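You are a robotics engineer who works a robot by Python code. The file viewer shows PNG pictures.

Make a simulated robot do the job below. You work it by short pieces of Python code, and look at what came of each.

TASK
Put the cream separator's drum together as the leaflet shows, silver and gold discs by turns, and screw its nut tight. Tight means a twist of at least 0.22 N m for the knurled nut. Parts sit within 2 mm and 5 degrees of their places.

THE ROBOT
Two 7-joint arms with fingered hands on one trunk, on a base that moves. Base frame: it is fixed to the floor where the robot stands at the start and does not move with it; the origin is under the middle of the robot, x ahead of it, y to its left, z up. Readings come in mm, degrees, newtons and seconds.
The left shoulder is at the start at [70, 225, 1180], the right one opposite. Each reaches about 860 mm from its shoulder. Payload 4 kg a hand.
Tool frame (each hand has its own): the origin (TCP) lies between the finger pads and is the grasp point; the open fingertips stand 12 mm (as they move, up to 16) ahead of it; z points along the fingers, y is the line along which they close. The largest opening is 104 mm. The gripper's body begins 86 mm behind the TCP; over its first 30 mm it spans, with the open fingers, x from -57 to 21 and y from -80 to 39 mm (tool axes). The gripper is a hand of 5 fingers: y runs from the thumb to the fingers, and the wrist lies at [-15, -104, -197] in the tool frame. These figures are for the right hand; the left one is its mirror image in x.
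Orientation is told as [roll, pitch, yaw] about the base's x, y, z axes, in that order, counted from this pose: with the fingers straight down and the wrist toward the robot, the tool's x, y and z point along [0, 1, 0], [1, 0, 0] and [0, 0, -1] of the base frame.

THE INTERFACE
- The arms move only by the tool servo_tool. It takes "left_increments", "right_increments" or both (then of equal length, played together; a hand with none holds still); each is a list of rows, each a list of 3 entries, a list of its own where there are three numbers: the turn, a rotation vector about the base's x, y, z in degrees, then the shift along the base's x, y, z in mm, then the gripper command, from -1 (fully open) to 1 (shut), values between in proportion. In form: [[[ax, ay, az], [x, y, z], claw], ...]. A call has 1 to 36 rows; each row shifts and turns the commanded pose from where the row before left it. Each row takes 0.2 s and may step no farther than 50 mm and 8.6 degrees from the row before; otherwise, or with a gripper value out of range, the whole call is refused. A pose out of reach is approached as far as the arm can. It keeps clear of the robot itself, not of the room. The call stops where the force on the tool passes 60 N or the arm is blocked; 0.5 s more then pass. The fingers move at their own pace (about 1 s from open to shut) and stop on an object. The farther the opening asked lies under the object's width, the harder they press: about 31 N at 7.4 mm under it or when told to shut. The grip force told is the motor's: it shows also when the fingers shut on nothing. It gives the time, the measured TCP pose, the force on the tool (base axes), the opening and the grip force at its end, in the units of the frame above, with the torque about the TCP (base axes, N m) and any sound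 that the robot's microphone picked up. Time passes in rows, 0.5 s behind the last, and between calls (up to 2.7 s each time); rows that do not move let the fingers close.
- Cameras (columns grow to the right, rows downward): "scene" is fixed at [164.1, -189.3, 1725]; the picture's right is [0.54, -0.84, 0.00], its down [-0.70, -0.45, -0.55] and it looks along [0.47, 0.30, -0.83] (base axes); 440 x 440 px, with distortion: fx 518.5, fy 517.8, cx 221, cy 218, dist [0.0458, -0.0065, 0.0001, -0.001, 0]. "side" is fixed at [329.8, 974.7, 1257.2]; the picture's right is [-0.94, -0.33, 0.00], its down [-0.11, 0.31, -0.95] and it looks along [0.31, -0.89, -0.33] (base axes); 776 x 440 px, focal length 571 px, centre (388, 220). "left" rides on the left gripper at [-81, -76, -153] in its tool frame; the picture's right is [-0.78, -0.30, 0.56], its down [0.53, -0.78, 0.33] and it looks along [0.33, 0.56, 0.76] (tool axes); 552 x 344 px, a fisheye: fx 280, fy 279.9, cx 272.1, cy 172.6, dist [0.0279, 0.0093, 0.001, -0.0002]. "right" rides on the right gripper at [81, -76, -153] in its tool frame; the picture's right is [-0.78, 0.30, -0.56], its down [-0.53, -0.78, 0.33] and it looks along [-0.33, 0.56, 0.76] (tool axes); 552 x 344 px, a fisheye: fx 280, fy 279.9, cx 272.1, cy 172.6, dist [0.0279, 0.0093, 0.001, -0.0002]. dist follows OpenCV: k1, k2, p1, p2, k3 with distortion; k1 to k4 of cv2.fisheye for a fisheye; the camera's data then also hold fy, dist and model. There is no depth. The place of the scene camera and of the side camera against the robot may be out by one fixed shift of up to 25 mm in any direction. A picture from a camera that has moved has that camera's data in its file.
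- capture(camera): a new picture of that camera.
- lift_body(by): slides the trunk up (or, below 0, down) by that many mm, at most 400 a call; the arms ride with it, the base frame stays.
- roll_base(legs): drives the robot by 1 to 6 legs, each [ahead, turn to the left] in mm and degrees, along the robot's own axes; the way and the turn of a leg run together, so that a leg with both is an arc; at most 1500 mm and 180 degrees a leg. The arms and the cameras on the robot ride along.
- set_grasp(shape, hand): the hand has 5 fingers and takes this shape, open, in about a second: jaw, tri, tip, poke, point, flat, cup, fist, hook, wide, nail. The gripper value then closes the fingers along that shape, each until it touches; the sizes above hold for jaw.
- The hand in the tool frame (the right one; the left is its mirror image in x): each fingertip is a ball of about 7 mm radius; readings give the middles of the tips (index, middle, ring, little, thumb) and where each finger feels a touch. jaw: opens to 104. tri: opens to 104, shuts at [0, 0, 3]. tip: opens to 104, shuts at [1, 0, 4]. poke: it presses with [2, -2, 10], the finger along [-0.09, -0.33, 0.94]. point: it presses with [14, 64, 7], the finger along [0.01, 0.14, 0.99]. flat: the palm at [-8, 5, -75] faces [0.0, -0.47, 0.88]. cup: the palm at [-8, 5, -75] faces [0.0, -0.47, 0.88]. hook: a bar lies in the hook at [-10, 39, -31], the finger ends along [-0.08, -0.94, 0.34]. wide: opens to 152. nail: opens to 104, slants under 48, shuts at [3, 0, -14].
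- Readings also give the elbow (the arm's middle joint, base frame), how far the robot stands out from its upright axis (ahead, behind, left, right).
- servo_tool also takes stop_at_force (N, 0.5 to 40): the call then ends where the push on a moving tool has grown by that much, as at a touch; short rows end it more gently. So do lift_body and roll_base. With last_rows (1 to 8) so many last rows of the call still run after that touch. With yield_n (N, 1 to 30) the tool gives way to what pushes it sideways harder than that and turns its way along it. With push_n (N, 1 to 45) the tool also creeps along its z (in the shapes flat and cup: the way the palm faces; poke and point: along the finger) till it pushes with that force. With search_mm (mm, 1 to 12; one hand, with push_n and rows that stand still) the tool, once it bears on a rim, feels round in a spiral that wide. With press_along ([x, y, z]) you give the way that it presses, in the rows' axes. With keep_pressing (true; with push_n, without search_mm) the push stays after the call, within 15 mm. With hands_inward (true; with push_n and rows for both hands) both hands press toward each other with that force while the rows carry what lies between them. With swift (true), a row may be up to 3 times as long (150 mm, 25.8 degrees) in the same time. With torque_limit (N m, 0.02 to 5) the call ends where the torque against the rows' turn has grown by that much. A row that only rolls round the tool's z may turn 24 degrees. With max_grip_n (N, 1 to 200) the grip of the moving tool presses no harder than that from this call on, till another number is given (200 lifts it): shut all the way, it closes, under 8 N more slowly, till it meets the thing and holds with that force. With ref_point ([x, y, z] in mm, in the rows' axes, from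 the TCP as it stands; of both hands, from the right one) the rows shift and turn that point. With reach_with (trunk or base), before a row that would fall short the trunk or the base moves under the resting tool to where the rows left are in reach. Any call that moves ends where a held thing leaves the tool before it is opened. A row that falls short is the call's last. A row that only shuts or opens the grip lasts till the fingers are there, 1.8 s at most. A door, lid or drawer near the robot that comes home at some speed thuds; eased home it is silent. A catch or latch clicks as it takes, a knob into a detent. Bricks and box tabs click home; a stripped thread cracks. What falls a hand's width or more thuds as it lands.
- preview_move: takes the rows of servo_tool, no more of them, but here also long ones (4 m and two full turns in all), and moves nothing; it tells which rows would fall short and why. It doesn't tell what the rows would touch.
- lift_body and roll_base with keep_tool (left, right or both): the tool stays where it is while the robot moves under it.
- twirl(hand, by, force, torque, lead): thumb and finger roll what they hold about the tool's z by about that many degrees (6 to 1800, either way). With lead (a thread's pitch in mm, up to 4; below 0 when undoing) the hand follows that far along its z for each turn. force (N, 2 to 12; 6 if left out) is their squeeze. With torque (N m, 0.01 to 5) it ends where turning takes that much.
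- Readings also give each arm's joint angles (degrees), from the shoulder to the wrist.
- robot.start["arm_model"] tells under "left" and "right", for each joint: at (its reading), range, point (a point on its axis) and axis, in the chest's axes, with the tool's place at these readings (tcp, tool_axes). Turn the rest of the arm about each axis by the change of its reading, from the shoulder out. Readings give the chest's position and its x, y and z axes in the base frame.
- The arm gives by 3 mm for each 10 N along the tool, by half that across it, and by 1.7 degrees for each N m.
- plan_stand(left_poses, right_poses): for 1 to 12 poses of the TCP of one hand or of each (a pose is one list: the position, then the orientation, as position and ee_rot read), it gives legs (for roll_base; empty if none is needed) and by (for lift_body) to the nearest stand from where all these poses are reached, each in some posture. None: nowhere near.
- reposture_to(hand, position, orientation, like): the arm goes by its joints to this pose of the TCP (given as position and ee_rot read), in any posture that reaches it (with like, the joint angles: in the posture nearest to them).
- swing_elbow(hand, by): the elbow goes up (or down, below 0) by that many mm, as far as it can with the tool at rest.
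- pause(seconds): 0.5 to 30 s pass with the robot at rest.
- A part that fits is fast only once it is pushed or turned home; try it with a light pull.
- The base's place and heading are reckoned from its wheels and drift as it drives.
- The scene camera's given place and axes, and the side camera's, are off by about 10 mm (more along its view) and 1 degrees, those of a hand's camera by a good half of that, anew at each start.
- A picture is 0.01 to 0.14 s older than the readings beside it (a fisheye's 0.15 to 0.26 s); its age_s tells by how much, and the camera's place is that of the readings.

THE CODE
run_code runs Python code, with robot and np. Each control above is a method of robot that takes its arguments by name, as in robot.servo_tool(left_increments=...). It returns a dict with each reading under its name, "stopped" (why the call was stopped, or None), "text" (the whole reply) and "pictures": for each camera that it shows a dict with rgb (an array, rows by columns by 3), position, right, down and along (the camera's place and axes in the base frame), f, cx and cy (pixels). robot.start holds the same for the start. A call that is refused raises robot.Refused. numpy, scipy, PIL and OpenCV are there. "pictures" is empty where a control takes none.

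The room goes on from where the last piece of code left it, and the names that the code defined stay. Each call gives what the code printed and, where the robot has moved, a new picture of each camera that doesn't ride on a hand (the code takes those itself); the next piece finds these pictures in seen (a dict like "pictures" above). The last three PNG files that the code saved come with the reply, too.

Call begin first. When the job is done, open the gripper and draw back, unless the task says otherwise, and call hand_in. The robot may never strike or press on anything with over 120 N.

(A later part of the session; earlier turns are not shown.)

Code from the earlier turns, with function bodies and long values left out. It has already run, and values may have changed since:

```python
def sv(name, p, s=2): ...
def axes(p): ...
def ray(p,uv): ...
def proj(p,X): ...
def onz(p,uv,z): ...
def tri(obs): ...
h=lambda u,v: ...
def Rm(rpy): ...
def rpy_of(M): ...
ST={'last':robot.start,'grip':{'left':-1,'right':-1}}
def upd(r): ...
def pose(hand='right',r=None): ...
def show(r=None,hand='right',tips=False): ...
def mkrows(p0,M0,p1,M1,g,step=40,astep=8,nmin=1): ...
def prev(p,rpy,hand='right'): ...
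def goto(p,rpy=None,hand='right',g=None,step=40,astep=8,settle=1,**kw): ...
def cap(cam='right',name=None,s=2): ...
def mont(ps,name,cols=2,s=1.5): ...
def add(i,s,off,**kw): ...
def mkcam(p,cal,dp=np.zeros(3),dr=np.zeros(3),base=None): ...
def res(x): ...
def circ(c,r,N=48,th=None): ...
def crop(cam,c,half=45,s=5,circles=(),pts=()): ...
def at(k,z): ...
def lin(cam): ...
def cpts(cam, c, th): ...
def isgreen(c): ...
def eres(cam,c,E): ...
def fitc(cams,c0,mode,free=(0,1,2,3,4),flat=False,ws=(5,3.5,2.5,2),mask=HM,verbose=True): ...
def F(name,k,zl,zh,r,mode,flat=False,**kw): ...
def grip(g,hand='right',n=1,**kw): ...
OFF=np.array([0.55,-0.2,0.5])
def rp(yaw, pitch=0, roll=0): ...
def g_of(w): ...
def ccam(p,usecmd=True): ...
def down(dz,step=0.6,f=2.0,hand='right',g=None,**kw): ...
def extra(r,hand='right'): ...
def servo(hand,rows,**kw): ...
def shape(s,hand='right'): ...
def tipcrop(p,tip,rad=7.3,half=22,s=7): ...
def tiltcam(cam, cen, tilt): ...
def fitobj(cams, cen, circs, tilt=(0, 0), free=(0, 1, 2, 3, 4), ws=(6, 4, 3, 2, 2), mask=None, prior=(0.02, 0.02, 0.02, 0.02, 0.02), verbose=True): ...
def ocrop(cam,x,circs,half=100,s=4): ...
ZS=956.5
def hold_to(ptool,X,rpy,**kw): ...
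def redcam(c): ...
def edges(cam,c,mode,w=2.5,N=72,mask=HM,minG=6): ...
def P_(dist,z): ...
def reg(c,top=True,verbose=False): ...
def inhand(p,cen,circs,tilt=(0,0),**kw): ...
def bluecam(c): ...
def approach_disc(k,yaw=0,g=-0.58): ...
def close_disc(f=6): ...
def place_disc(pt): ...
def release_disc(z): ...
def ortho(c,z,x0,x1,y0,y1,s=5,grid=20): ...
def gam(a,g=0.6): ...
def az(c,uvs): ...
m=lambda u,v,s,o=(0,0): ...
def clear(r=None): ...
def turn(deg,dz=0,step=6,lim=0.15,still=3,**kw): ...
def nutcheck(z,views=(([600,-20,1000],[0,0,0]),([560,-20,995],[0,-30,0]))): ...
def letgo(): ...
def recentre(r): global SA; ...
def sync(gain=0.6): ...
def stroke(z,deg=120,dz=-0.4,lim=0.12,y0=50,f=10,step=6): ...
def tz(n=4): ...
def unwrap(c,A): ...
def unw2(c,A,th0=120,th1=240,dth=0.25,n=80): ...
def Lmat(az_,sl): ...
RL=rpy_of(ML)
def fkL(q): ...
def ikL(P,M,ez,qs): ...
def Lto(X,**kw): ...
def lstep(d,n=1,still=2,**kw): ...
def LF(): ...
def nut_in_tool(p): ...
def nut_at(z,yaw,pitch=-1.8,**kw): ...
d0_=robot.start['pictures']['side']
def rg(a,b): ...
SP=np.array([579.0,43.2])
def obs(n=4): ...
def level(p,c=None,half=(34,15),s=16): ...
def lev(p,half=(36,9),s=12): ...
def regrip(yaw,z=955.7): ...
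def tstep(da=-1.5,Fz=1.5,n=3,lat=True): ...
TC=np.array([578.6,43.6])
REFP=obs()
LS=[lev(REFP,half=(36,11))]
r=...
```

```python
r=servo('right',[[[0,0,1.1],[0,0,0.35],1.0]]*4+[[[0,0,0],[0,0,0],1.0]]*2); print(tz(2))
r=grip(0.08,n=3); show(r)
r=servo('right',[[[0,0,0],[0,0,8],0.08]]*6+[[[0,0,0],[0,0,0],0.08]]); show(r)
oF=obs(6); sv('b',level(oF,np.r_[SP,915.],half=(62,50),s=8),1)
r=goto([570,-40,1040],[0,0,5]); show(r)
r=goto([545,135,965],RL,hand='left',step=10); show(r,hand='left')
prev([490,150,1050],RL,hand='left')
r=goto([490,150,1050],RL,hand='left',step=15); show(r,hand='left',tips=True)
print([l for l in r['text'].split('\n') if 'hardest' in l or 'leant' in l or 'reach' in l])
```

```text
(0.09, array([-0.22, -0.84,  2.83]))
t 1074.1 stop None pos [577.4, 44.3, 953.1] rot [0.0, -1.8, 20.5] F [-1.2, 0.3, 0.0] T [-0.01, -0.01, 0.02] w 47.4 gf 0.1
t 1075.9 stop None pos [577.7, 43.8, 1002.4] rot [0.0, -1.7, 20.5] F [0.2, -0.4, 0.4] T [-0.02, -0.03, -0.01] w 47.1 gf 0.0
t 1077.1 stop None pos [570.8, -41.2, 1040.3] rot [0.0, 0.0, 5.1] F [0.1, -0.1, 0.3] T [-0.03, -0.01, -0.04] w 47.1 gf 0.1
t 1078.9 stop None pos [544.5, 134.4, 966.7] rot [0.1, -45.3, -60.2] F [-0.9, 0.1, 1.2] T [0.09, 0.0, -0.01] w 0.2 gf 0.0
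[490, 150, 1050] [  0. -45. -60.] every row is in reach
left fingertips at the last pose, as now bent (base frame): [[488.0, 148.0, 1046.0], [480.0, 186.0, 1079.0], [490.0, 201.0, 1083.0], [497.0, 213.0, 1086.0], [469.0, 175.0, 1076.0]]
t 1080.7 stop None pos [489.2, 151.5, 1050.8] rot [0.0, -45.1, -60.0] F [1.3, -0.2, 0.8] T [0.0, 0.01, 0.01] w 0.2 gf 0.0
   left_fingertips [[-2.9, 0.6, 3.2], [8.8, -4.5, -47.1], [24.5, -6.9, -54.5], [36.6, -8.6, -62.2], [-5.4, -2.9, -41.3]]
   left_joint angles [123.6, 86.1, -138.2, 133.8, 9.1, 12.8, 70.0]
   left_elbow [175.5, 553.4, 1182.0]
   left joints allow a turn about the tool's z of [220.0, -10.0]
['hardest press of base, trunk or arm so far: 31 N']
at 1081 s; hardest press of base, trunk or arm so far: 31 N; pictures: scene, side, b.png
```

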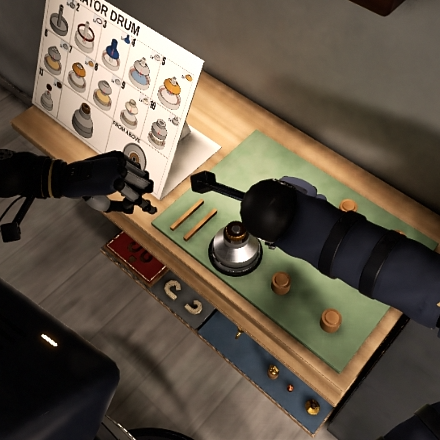

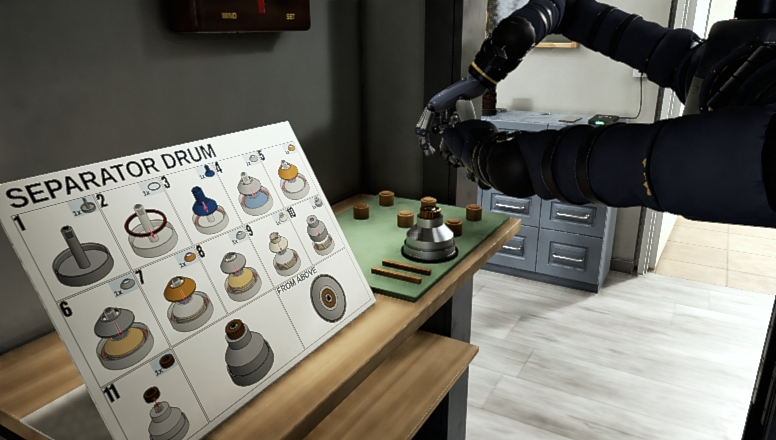

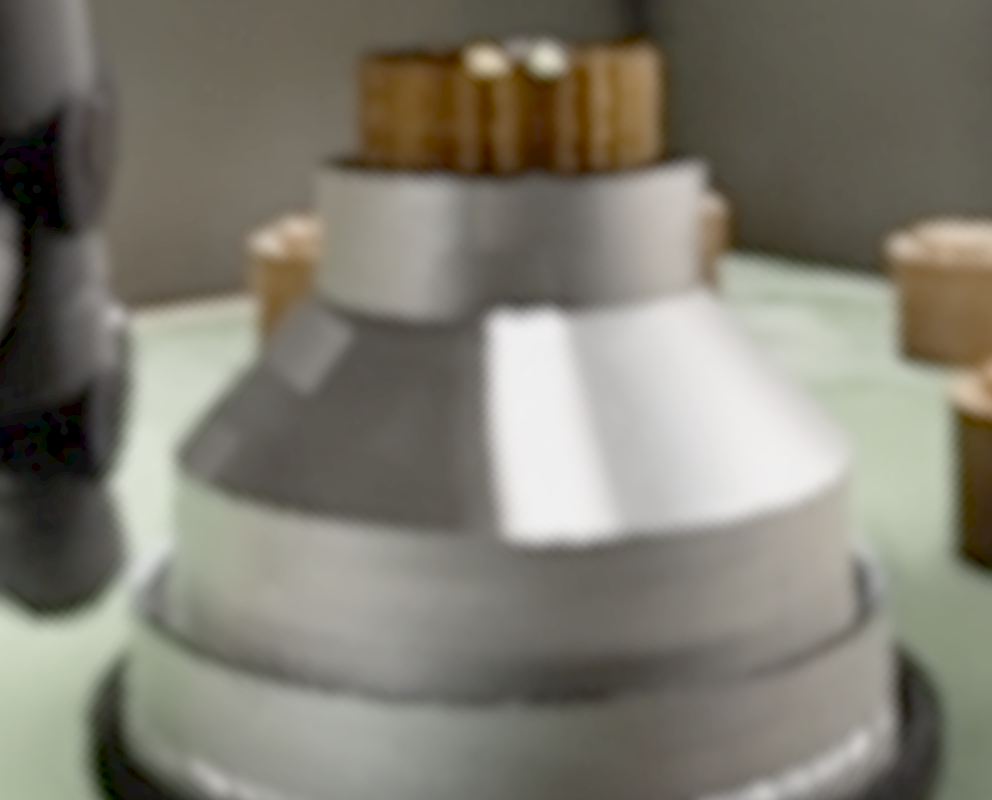

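```python
qa=np.array(ST['last']['left_joint angles']); qb=np.array([77.3,80.8,-30.9,130.5,91.0,-102.0,46.0]); CH=np.array(ST['last']['chest position'])
for s in np.linspace(0,1,9):
    p,R_,pts=fkL(qa+(qb-qa)*s); print('  ',p.round(),rpy_of(R_).round(),'cam',(p+R_@[-81,-76,-153]).round(),'elbow',pts[3].round(),'wrist',pts[5].round())
prev([440,150,1100],[0,-35,-50],hand='left')
SP=np.array([578.7,43.2])
VR=nutcheck(943.3,views=(([608,-24,1000],[0,0,0]),([568,-24,995],[0,-30,0])))
print([q['shift'] for q in VR])
xs=fitobj(VR,[*SP,0],[(ZS,ZS,5.3,'darkin')],free=(0,1),ws=(3,2,2))
```

```text
[ 489.  151. 1050.] [  0. -45. -60.] cam [ 338.  251. 1104.] elbow [ 177.  554. 1183.] wrist [ 395.  343. 1115.]
   [ 543.  175. 1086.] [  1. -46. -47.] cam [ 372.  236. 1137.] elbow [ 182.  553. 1185.] wrist [ 405.  340. 1148.]
   [ 579.  205. 1116.] [ -1. -45. -33.] cam [ 400.  228. 1172.] elbow [ 187.  552. 1187.] wrist [ 410.  336. 1182.]
   [ 596.  236. 1139.] [ -3. -41. -20.] cam [ 420.  225. 1206.] elbow [ 191.  552. 1188.] wrist [ 410.  333. 1217.]
   [ 596.  263. 1153.] [ -5. -36. -10.] cam [ 431.  225. 1238.] elbow [ 195.  551. 1188.] wrist [ 406.  331. 1250.]
   [ 579.  285. 1160.] [ -6. -28.  -4.] cam [ 432.  229. 1265.] elbow [ 199.  550. 1187.] wrist [ 397.  331. 1282.]
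   [ 547.  302. 1163.] [ -5. -19.   0.] cam [ 423.  234. 1288.] elbow [ 201.  550. 1185.] wrist [ 384.  334. 1313.]
   [ 503.  316. 1165.] [ -3. -10.   1.] cam [ 403.  241. 1306.] elbow [ 203.  550. 1182.] wrist [ 366.  338. 1340.]
   [ 449.  330. 1168.] [-0.  0.  0.] cam [ 373.  249. 1321.] elbow [ 204.  549. 1178.] wrist [ 345.  345. 1365.]
[440, 150, 1100] [0, -35, -50] left hand would fall short: row 2 (row 2: joint 4 at its end (1 is at the shoulder); short by 30.0 mm and 6.0 degrees; the last pose is in reach with the trunk moved by -100.0 mm; with reach_with the robot looks for a place from which the rows are in reach)
left fingertips at the last pose, as now bent (base frame): [[440.0, 146.0, 1097.0], [428.0, 178.0, 1135.0], [436.0, 194.0, 1140.0], [442.0, 206.0, 1145.0], [420.0, 165.0, 1131.0]]
[579.73  43.04 884.34   0.1   -0.66] n [90, 120, 100, 100] mad 0.31
[579.25  43.48 943.46  -0.03   1.3 ] n [115, 85, 111, 58] mad 0.31
[array([-1.85, -0.66]), array([-0.76, -0.55])]
[579.33  43.64   0.     0.     0.  ] n [120, 120] mad 0.16
at 1083 s; hardest press of base, trunk or arm so far: 31 N; pictures: scene, side, a.png, c.png
```

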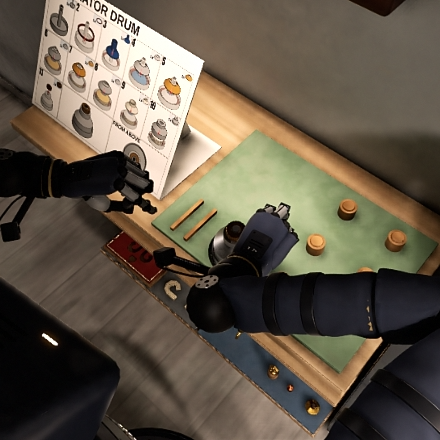

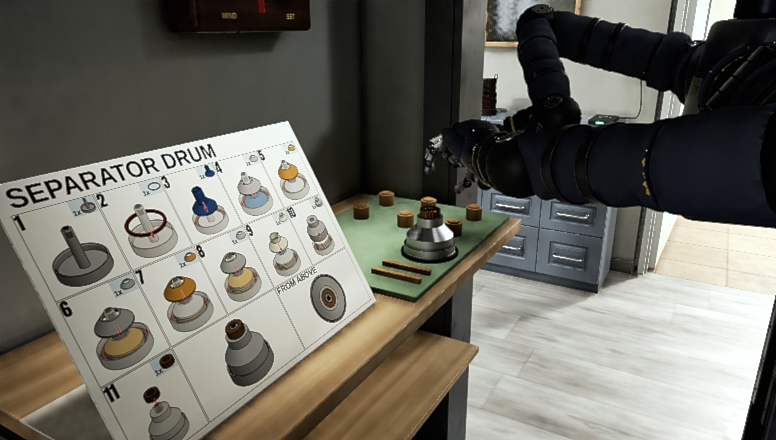

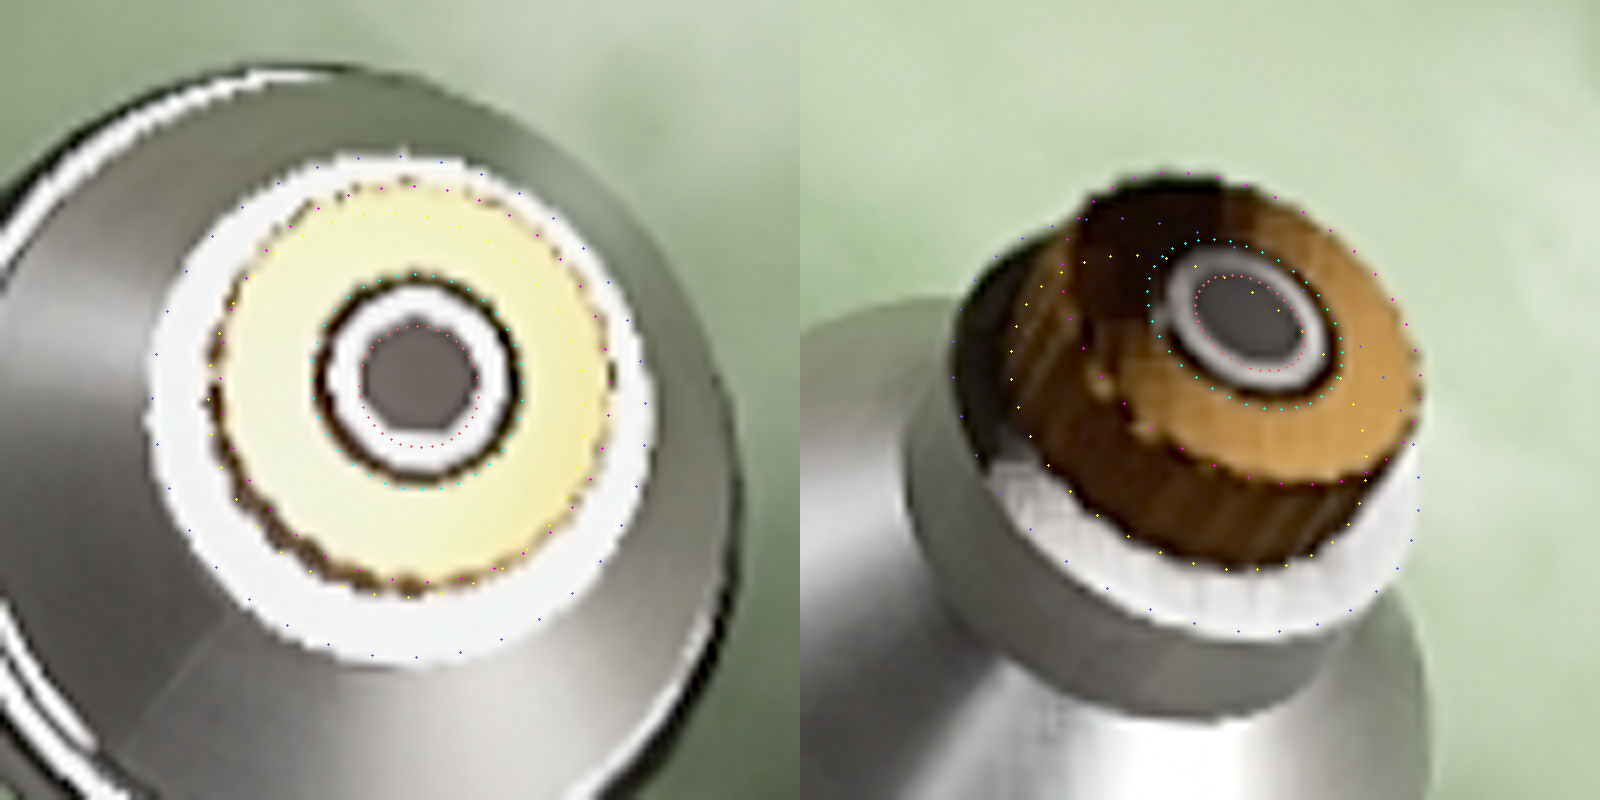

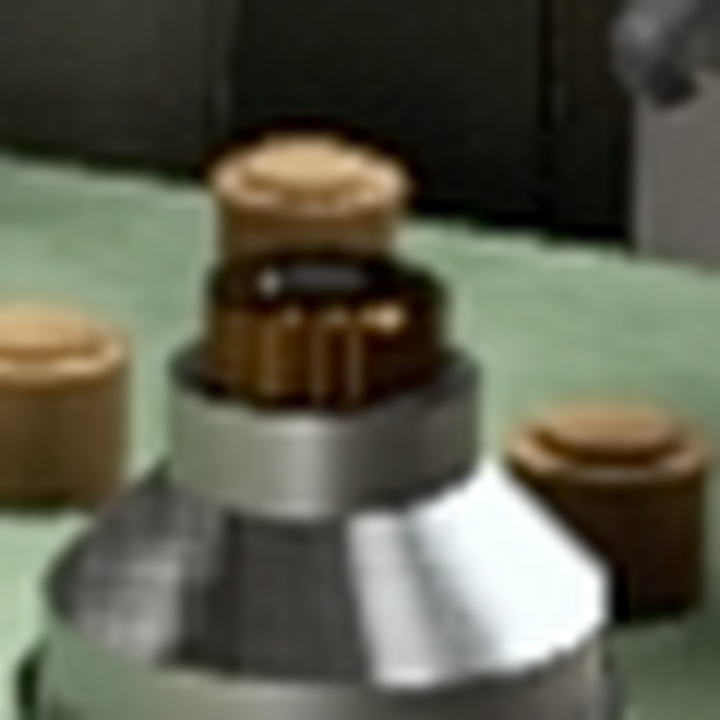

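```python
r=goto([545,-50,1050],[0,-15,0]); r=goto([480,-70,1110],[0,0,0],g=-1); show(r,tips=False)
pr=prev([475,195,1110],RL,hand='left')
if 'every row is in reach' in pr['text']:
    r=goto([475,195,1110],RL,hand='left',step=15); show(r,hand='left')
r=shape('jaw',hand='left'); r=grip(-1,hand='left',n=2); r=upd(robot.pause(seconds=2))
print(r['text'])
sc=cap('scene'); sd=cap('side')
sv('a',sc['rgb'][100:400,120:440],3)
sv('b',rg(d0_['rgb'],sd['rgb'])[100:440,0:560],2)
```

```text
t 1085.5 stop None pos [480.9, -69.7, 1110.5] rot [0.1, -0.3, -0.1] F [-0.4, -0.3, 1.0] T [-0.04, 0.01, 0.0] w 96.0 gf 0.1
[475, 195, 1110] [  0. -45. -60.] every row is in reach
left fingertips at the last pose, as now bent (base frame): [[474.0, 192.0, 1107.0], [465.0, 231.0, 1139.0], [475.0, 246.0, 1143.0], [482.0, 258.0, 1146.0], [455.0, 220.0, 1136.0]]
t 1087.4 stop None pos [474.3, 196.2, 1109.2] rot [0.1, -45.1, -59.9] F [-0.1, 1.0, 0.5] T [0.02, 0.02, 0.03] w 0.2 gf 0.0
t: 1091.4
left_position: [474.5, 195.9, 1108.8]
left_ee_rot: [0.0, -45.1, -59.9]
left_wrist_force: [-0.4, 0.1, 0.1]
left_mean force: [0.0, 0.04, 0.13]
left_torque: [-0.04, 0.0, -0.02]
left_gripper_width: 95.4
left_gripper_force: 0.0
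left_shape: jaw
left_fingertips: [[-6.2, 53.6, 3.9], [11.9, 59.1, 4.6], [27.0, 58.7, 0.6], [43.0, 57.1, -19.5], [-0.5, -59.0, 1.3]]
left_joint angles: [122.4, 98.3, -121.0, 133.2, -28.5, 26.7, 115.2]
left_elbow: [119.9, 555.3, 1153.4]
right_position: [481.0, -69.5, 1110.1]
right_ee_rot: [0.1, -0.3, -0.2]
right_wrist_force: [0.5, 0.0, 0.6]
right_mean force: [0.0, 0.18, 0.13]
right_torque: [0.03, -0.03, -0.01]
right_gripper_width: 96.0
right_gripper_force: 0.0
right_shape: tri
right_fingertips: [[9.0, 58.2, 2.8], [-8.6, 58.8, 4.1], [-24.9, -6.6, -56.4], [-35.8, -7.7, -62.6], [0.4, -58.7, 1.5]]
right_joint angles: [123.2, 34.5, -94.6, 131.0, -97.0, 87.0, -82.9]
right_elbow: [375.3, -392.8, 1334.6]
trunk travel left (down, up): [-671.0, 269.0]
robot x, y, heading: [72.8, 0.8, 0.0]
stands out: [486.0, 270.0, 624.0, 459.0]
chest position: [68.5, 0.5, 1179.9]
chest axes: [[1.0, 0.0001, -0.0001], [-0.0001, 1.0, -0.0001], [0.0001, 0.0001, 1.0]]
hardest press of base, trunk or arm so far: 31 N
at 1092 s; hardest press of base, trunk or arm so far: 31 N; pictures: scene, side, a.png, b.png
```

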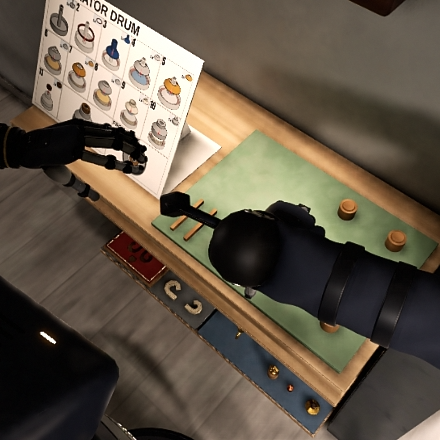

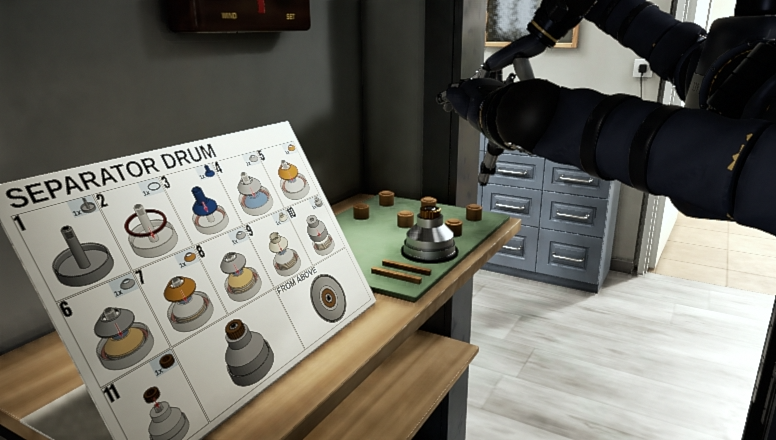

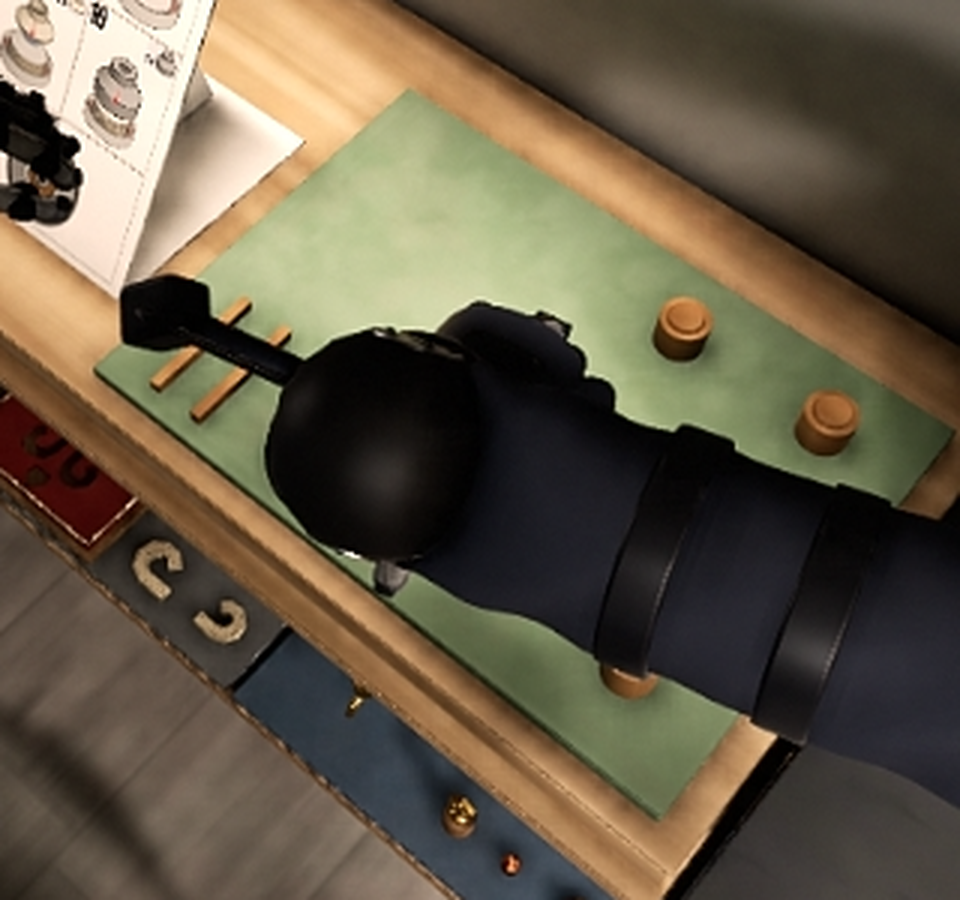

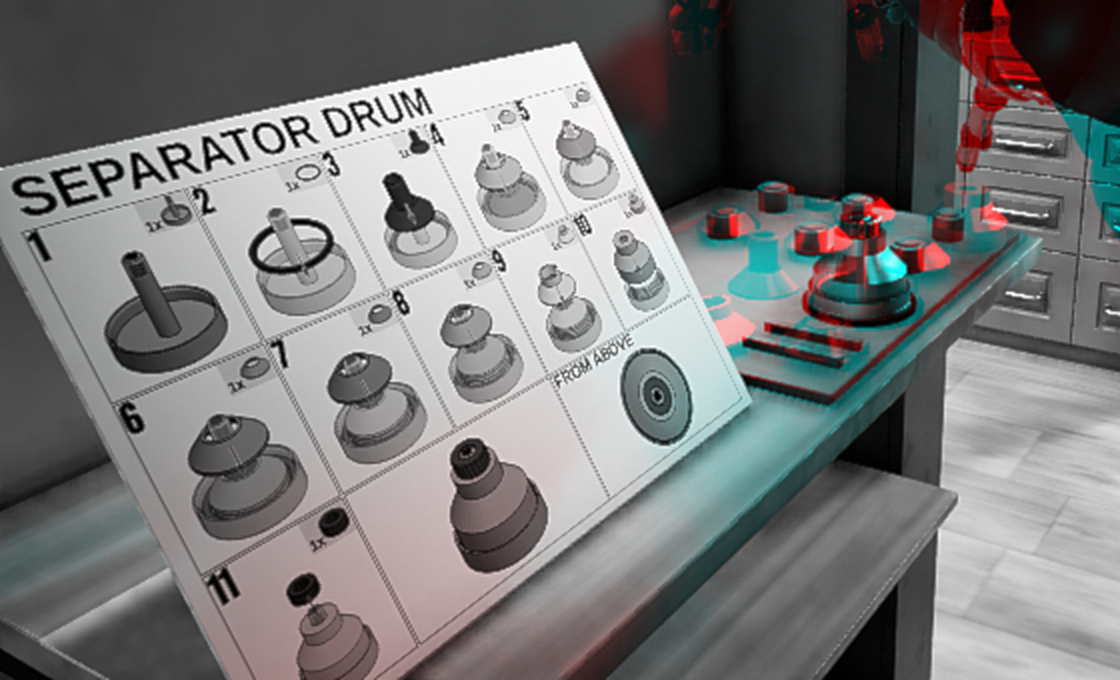

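Request:
hand_in()

```text
Handed in.
```

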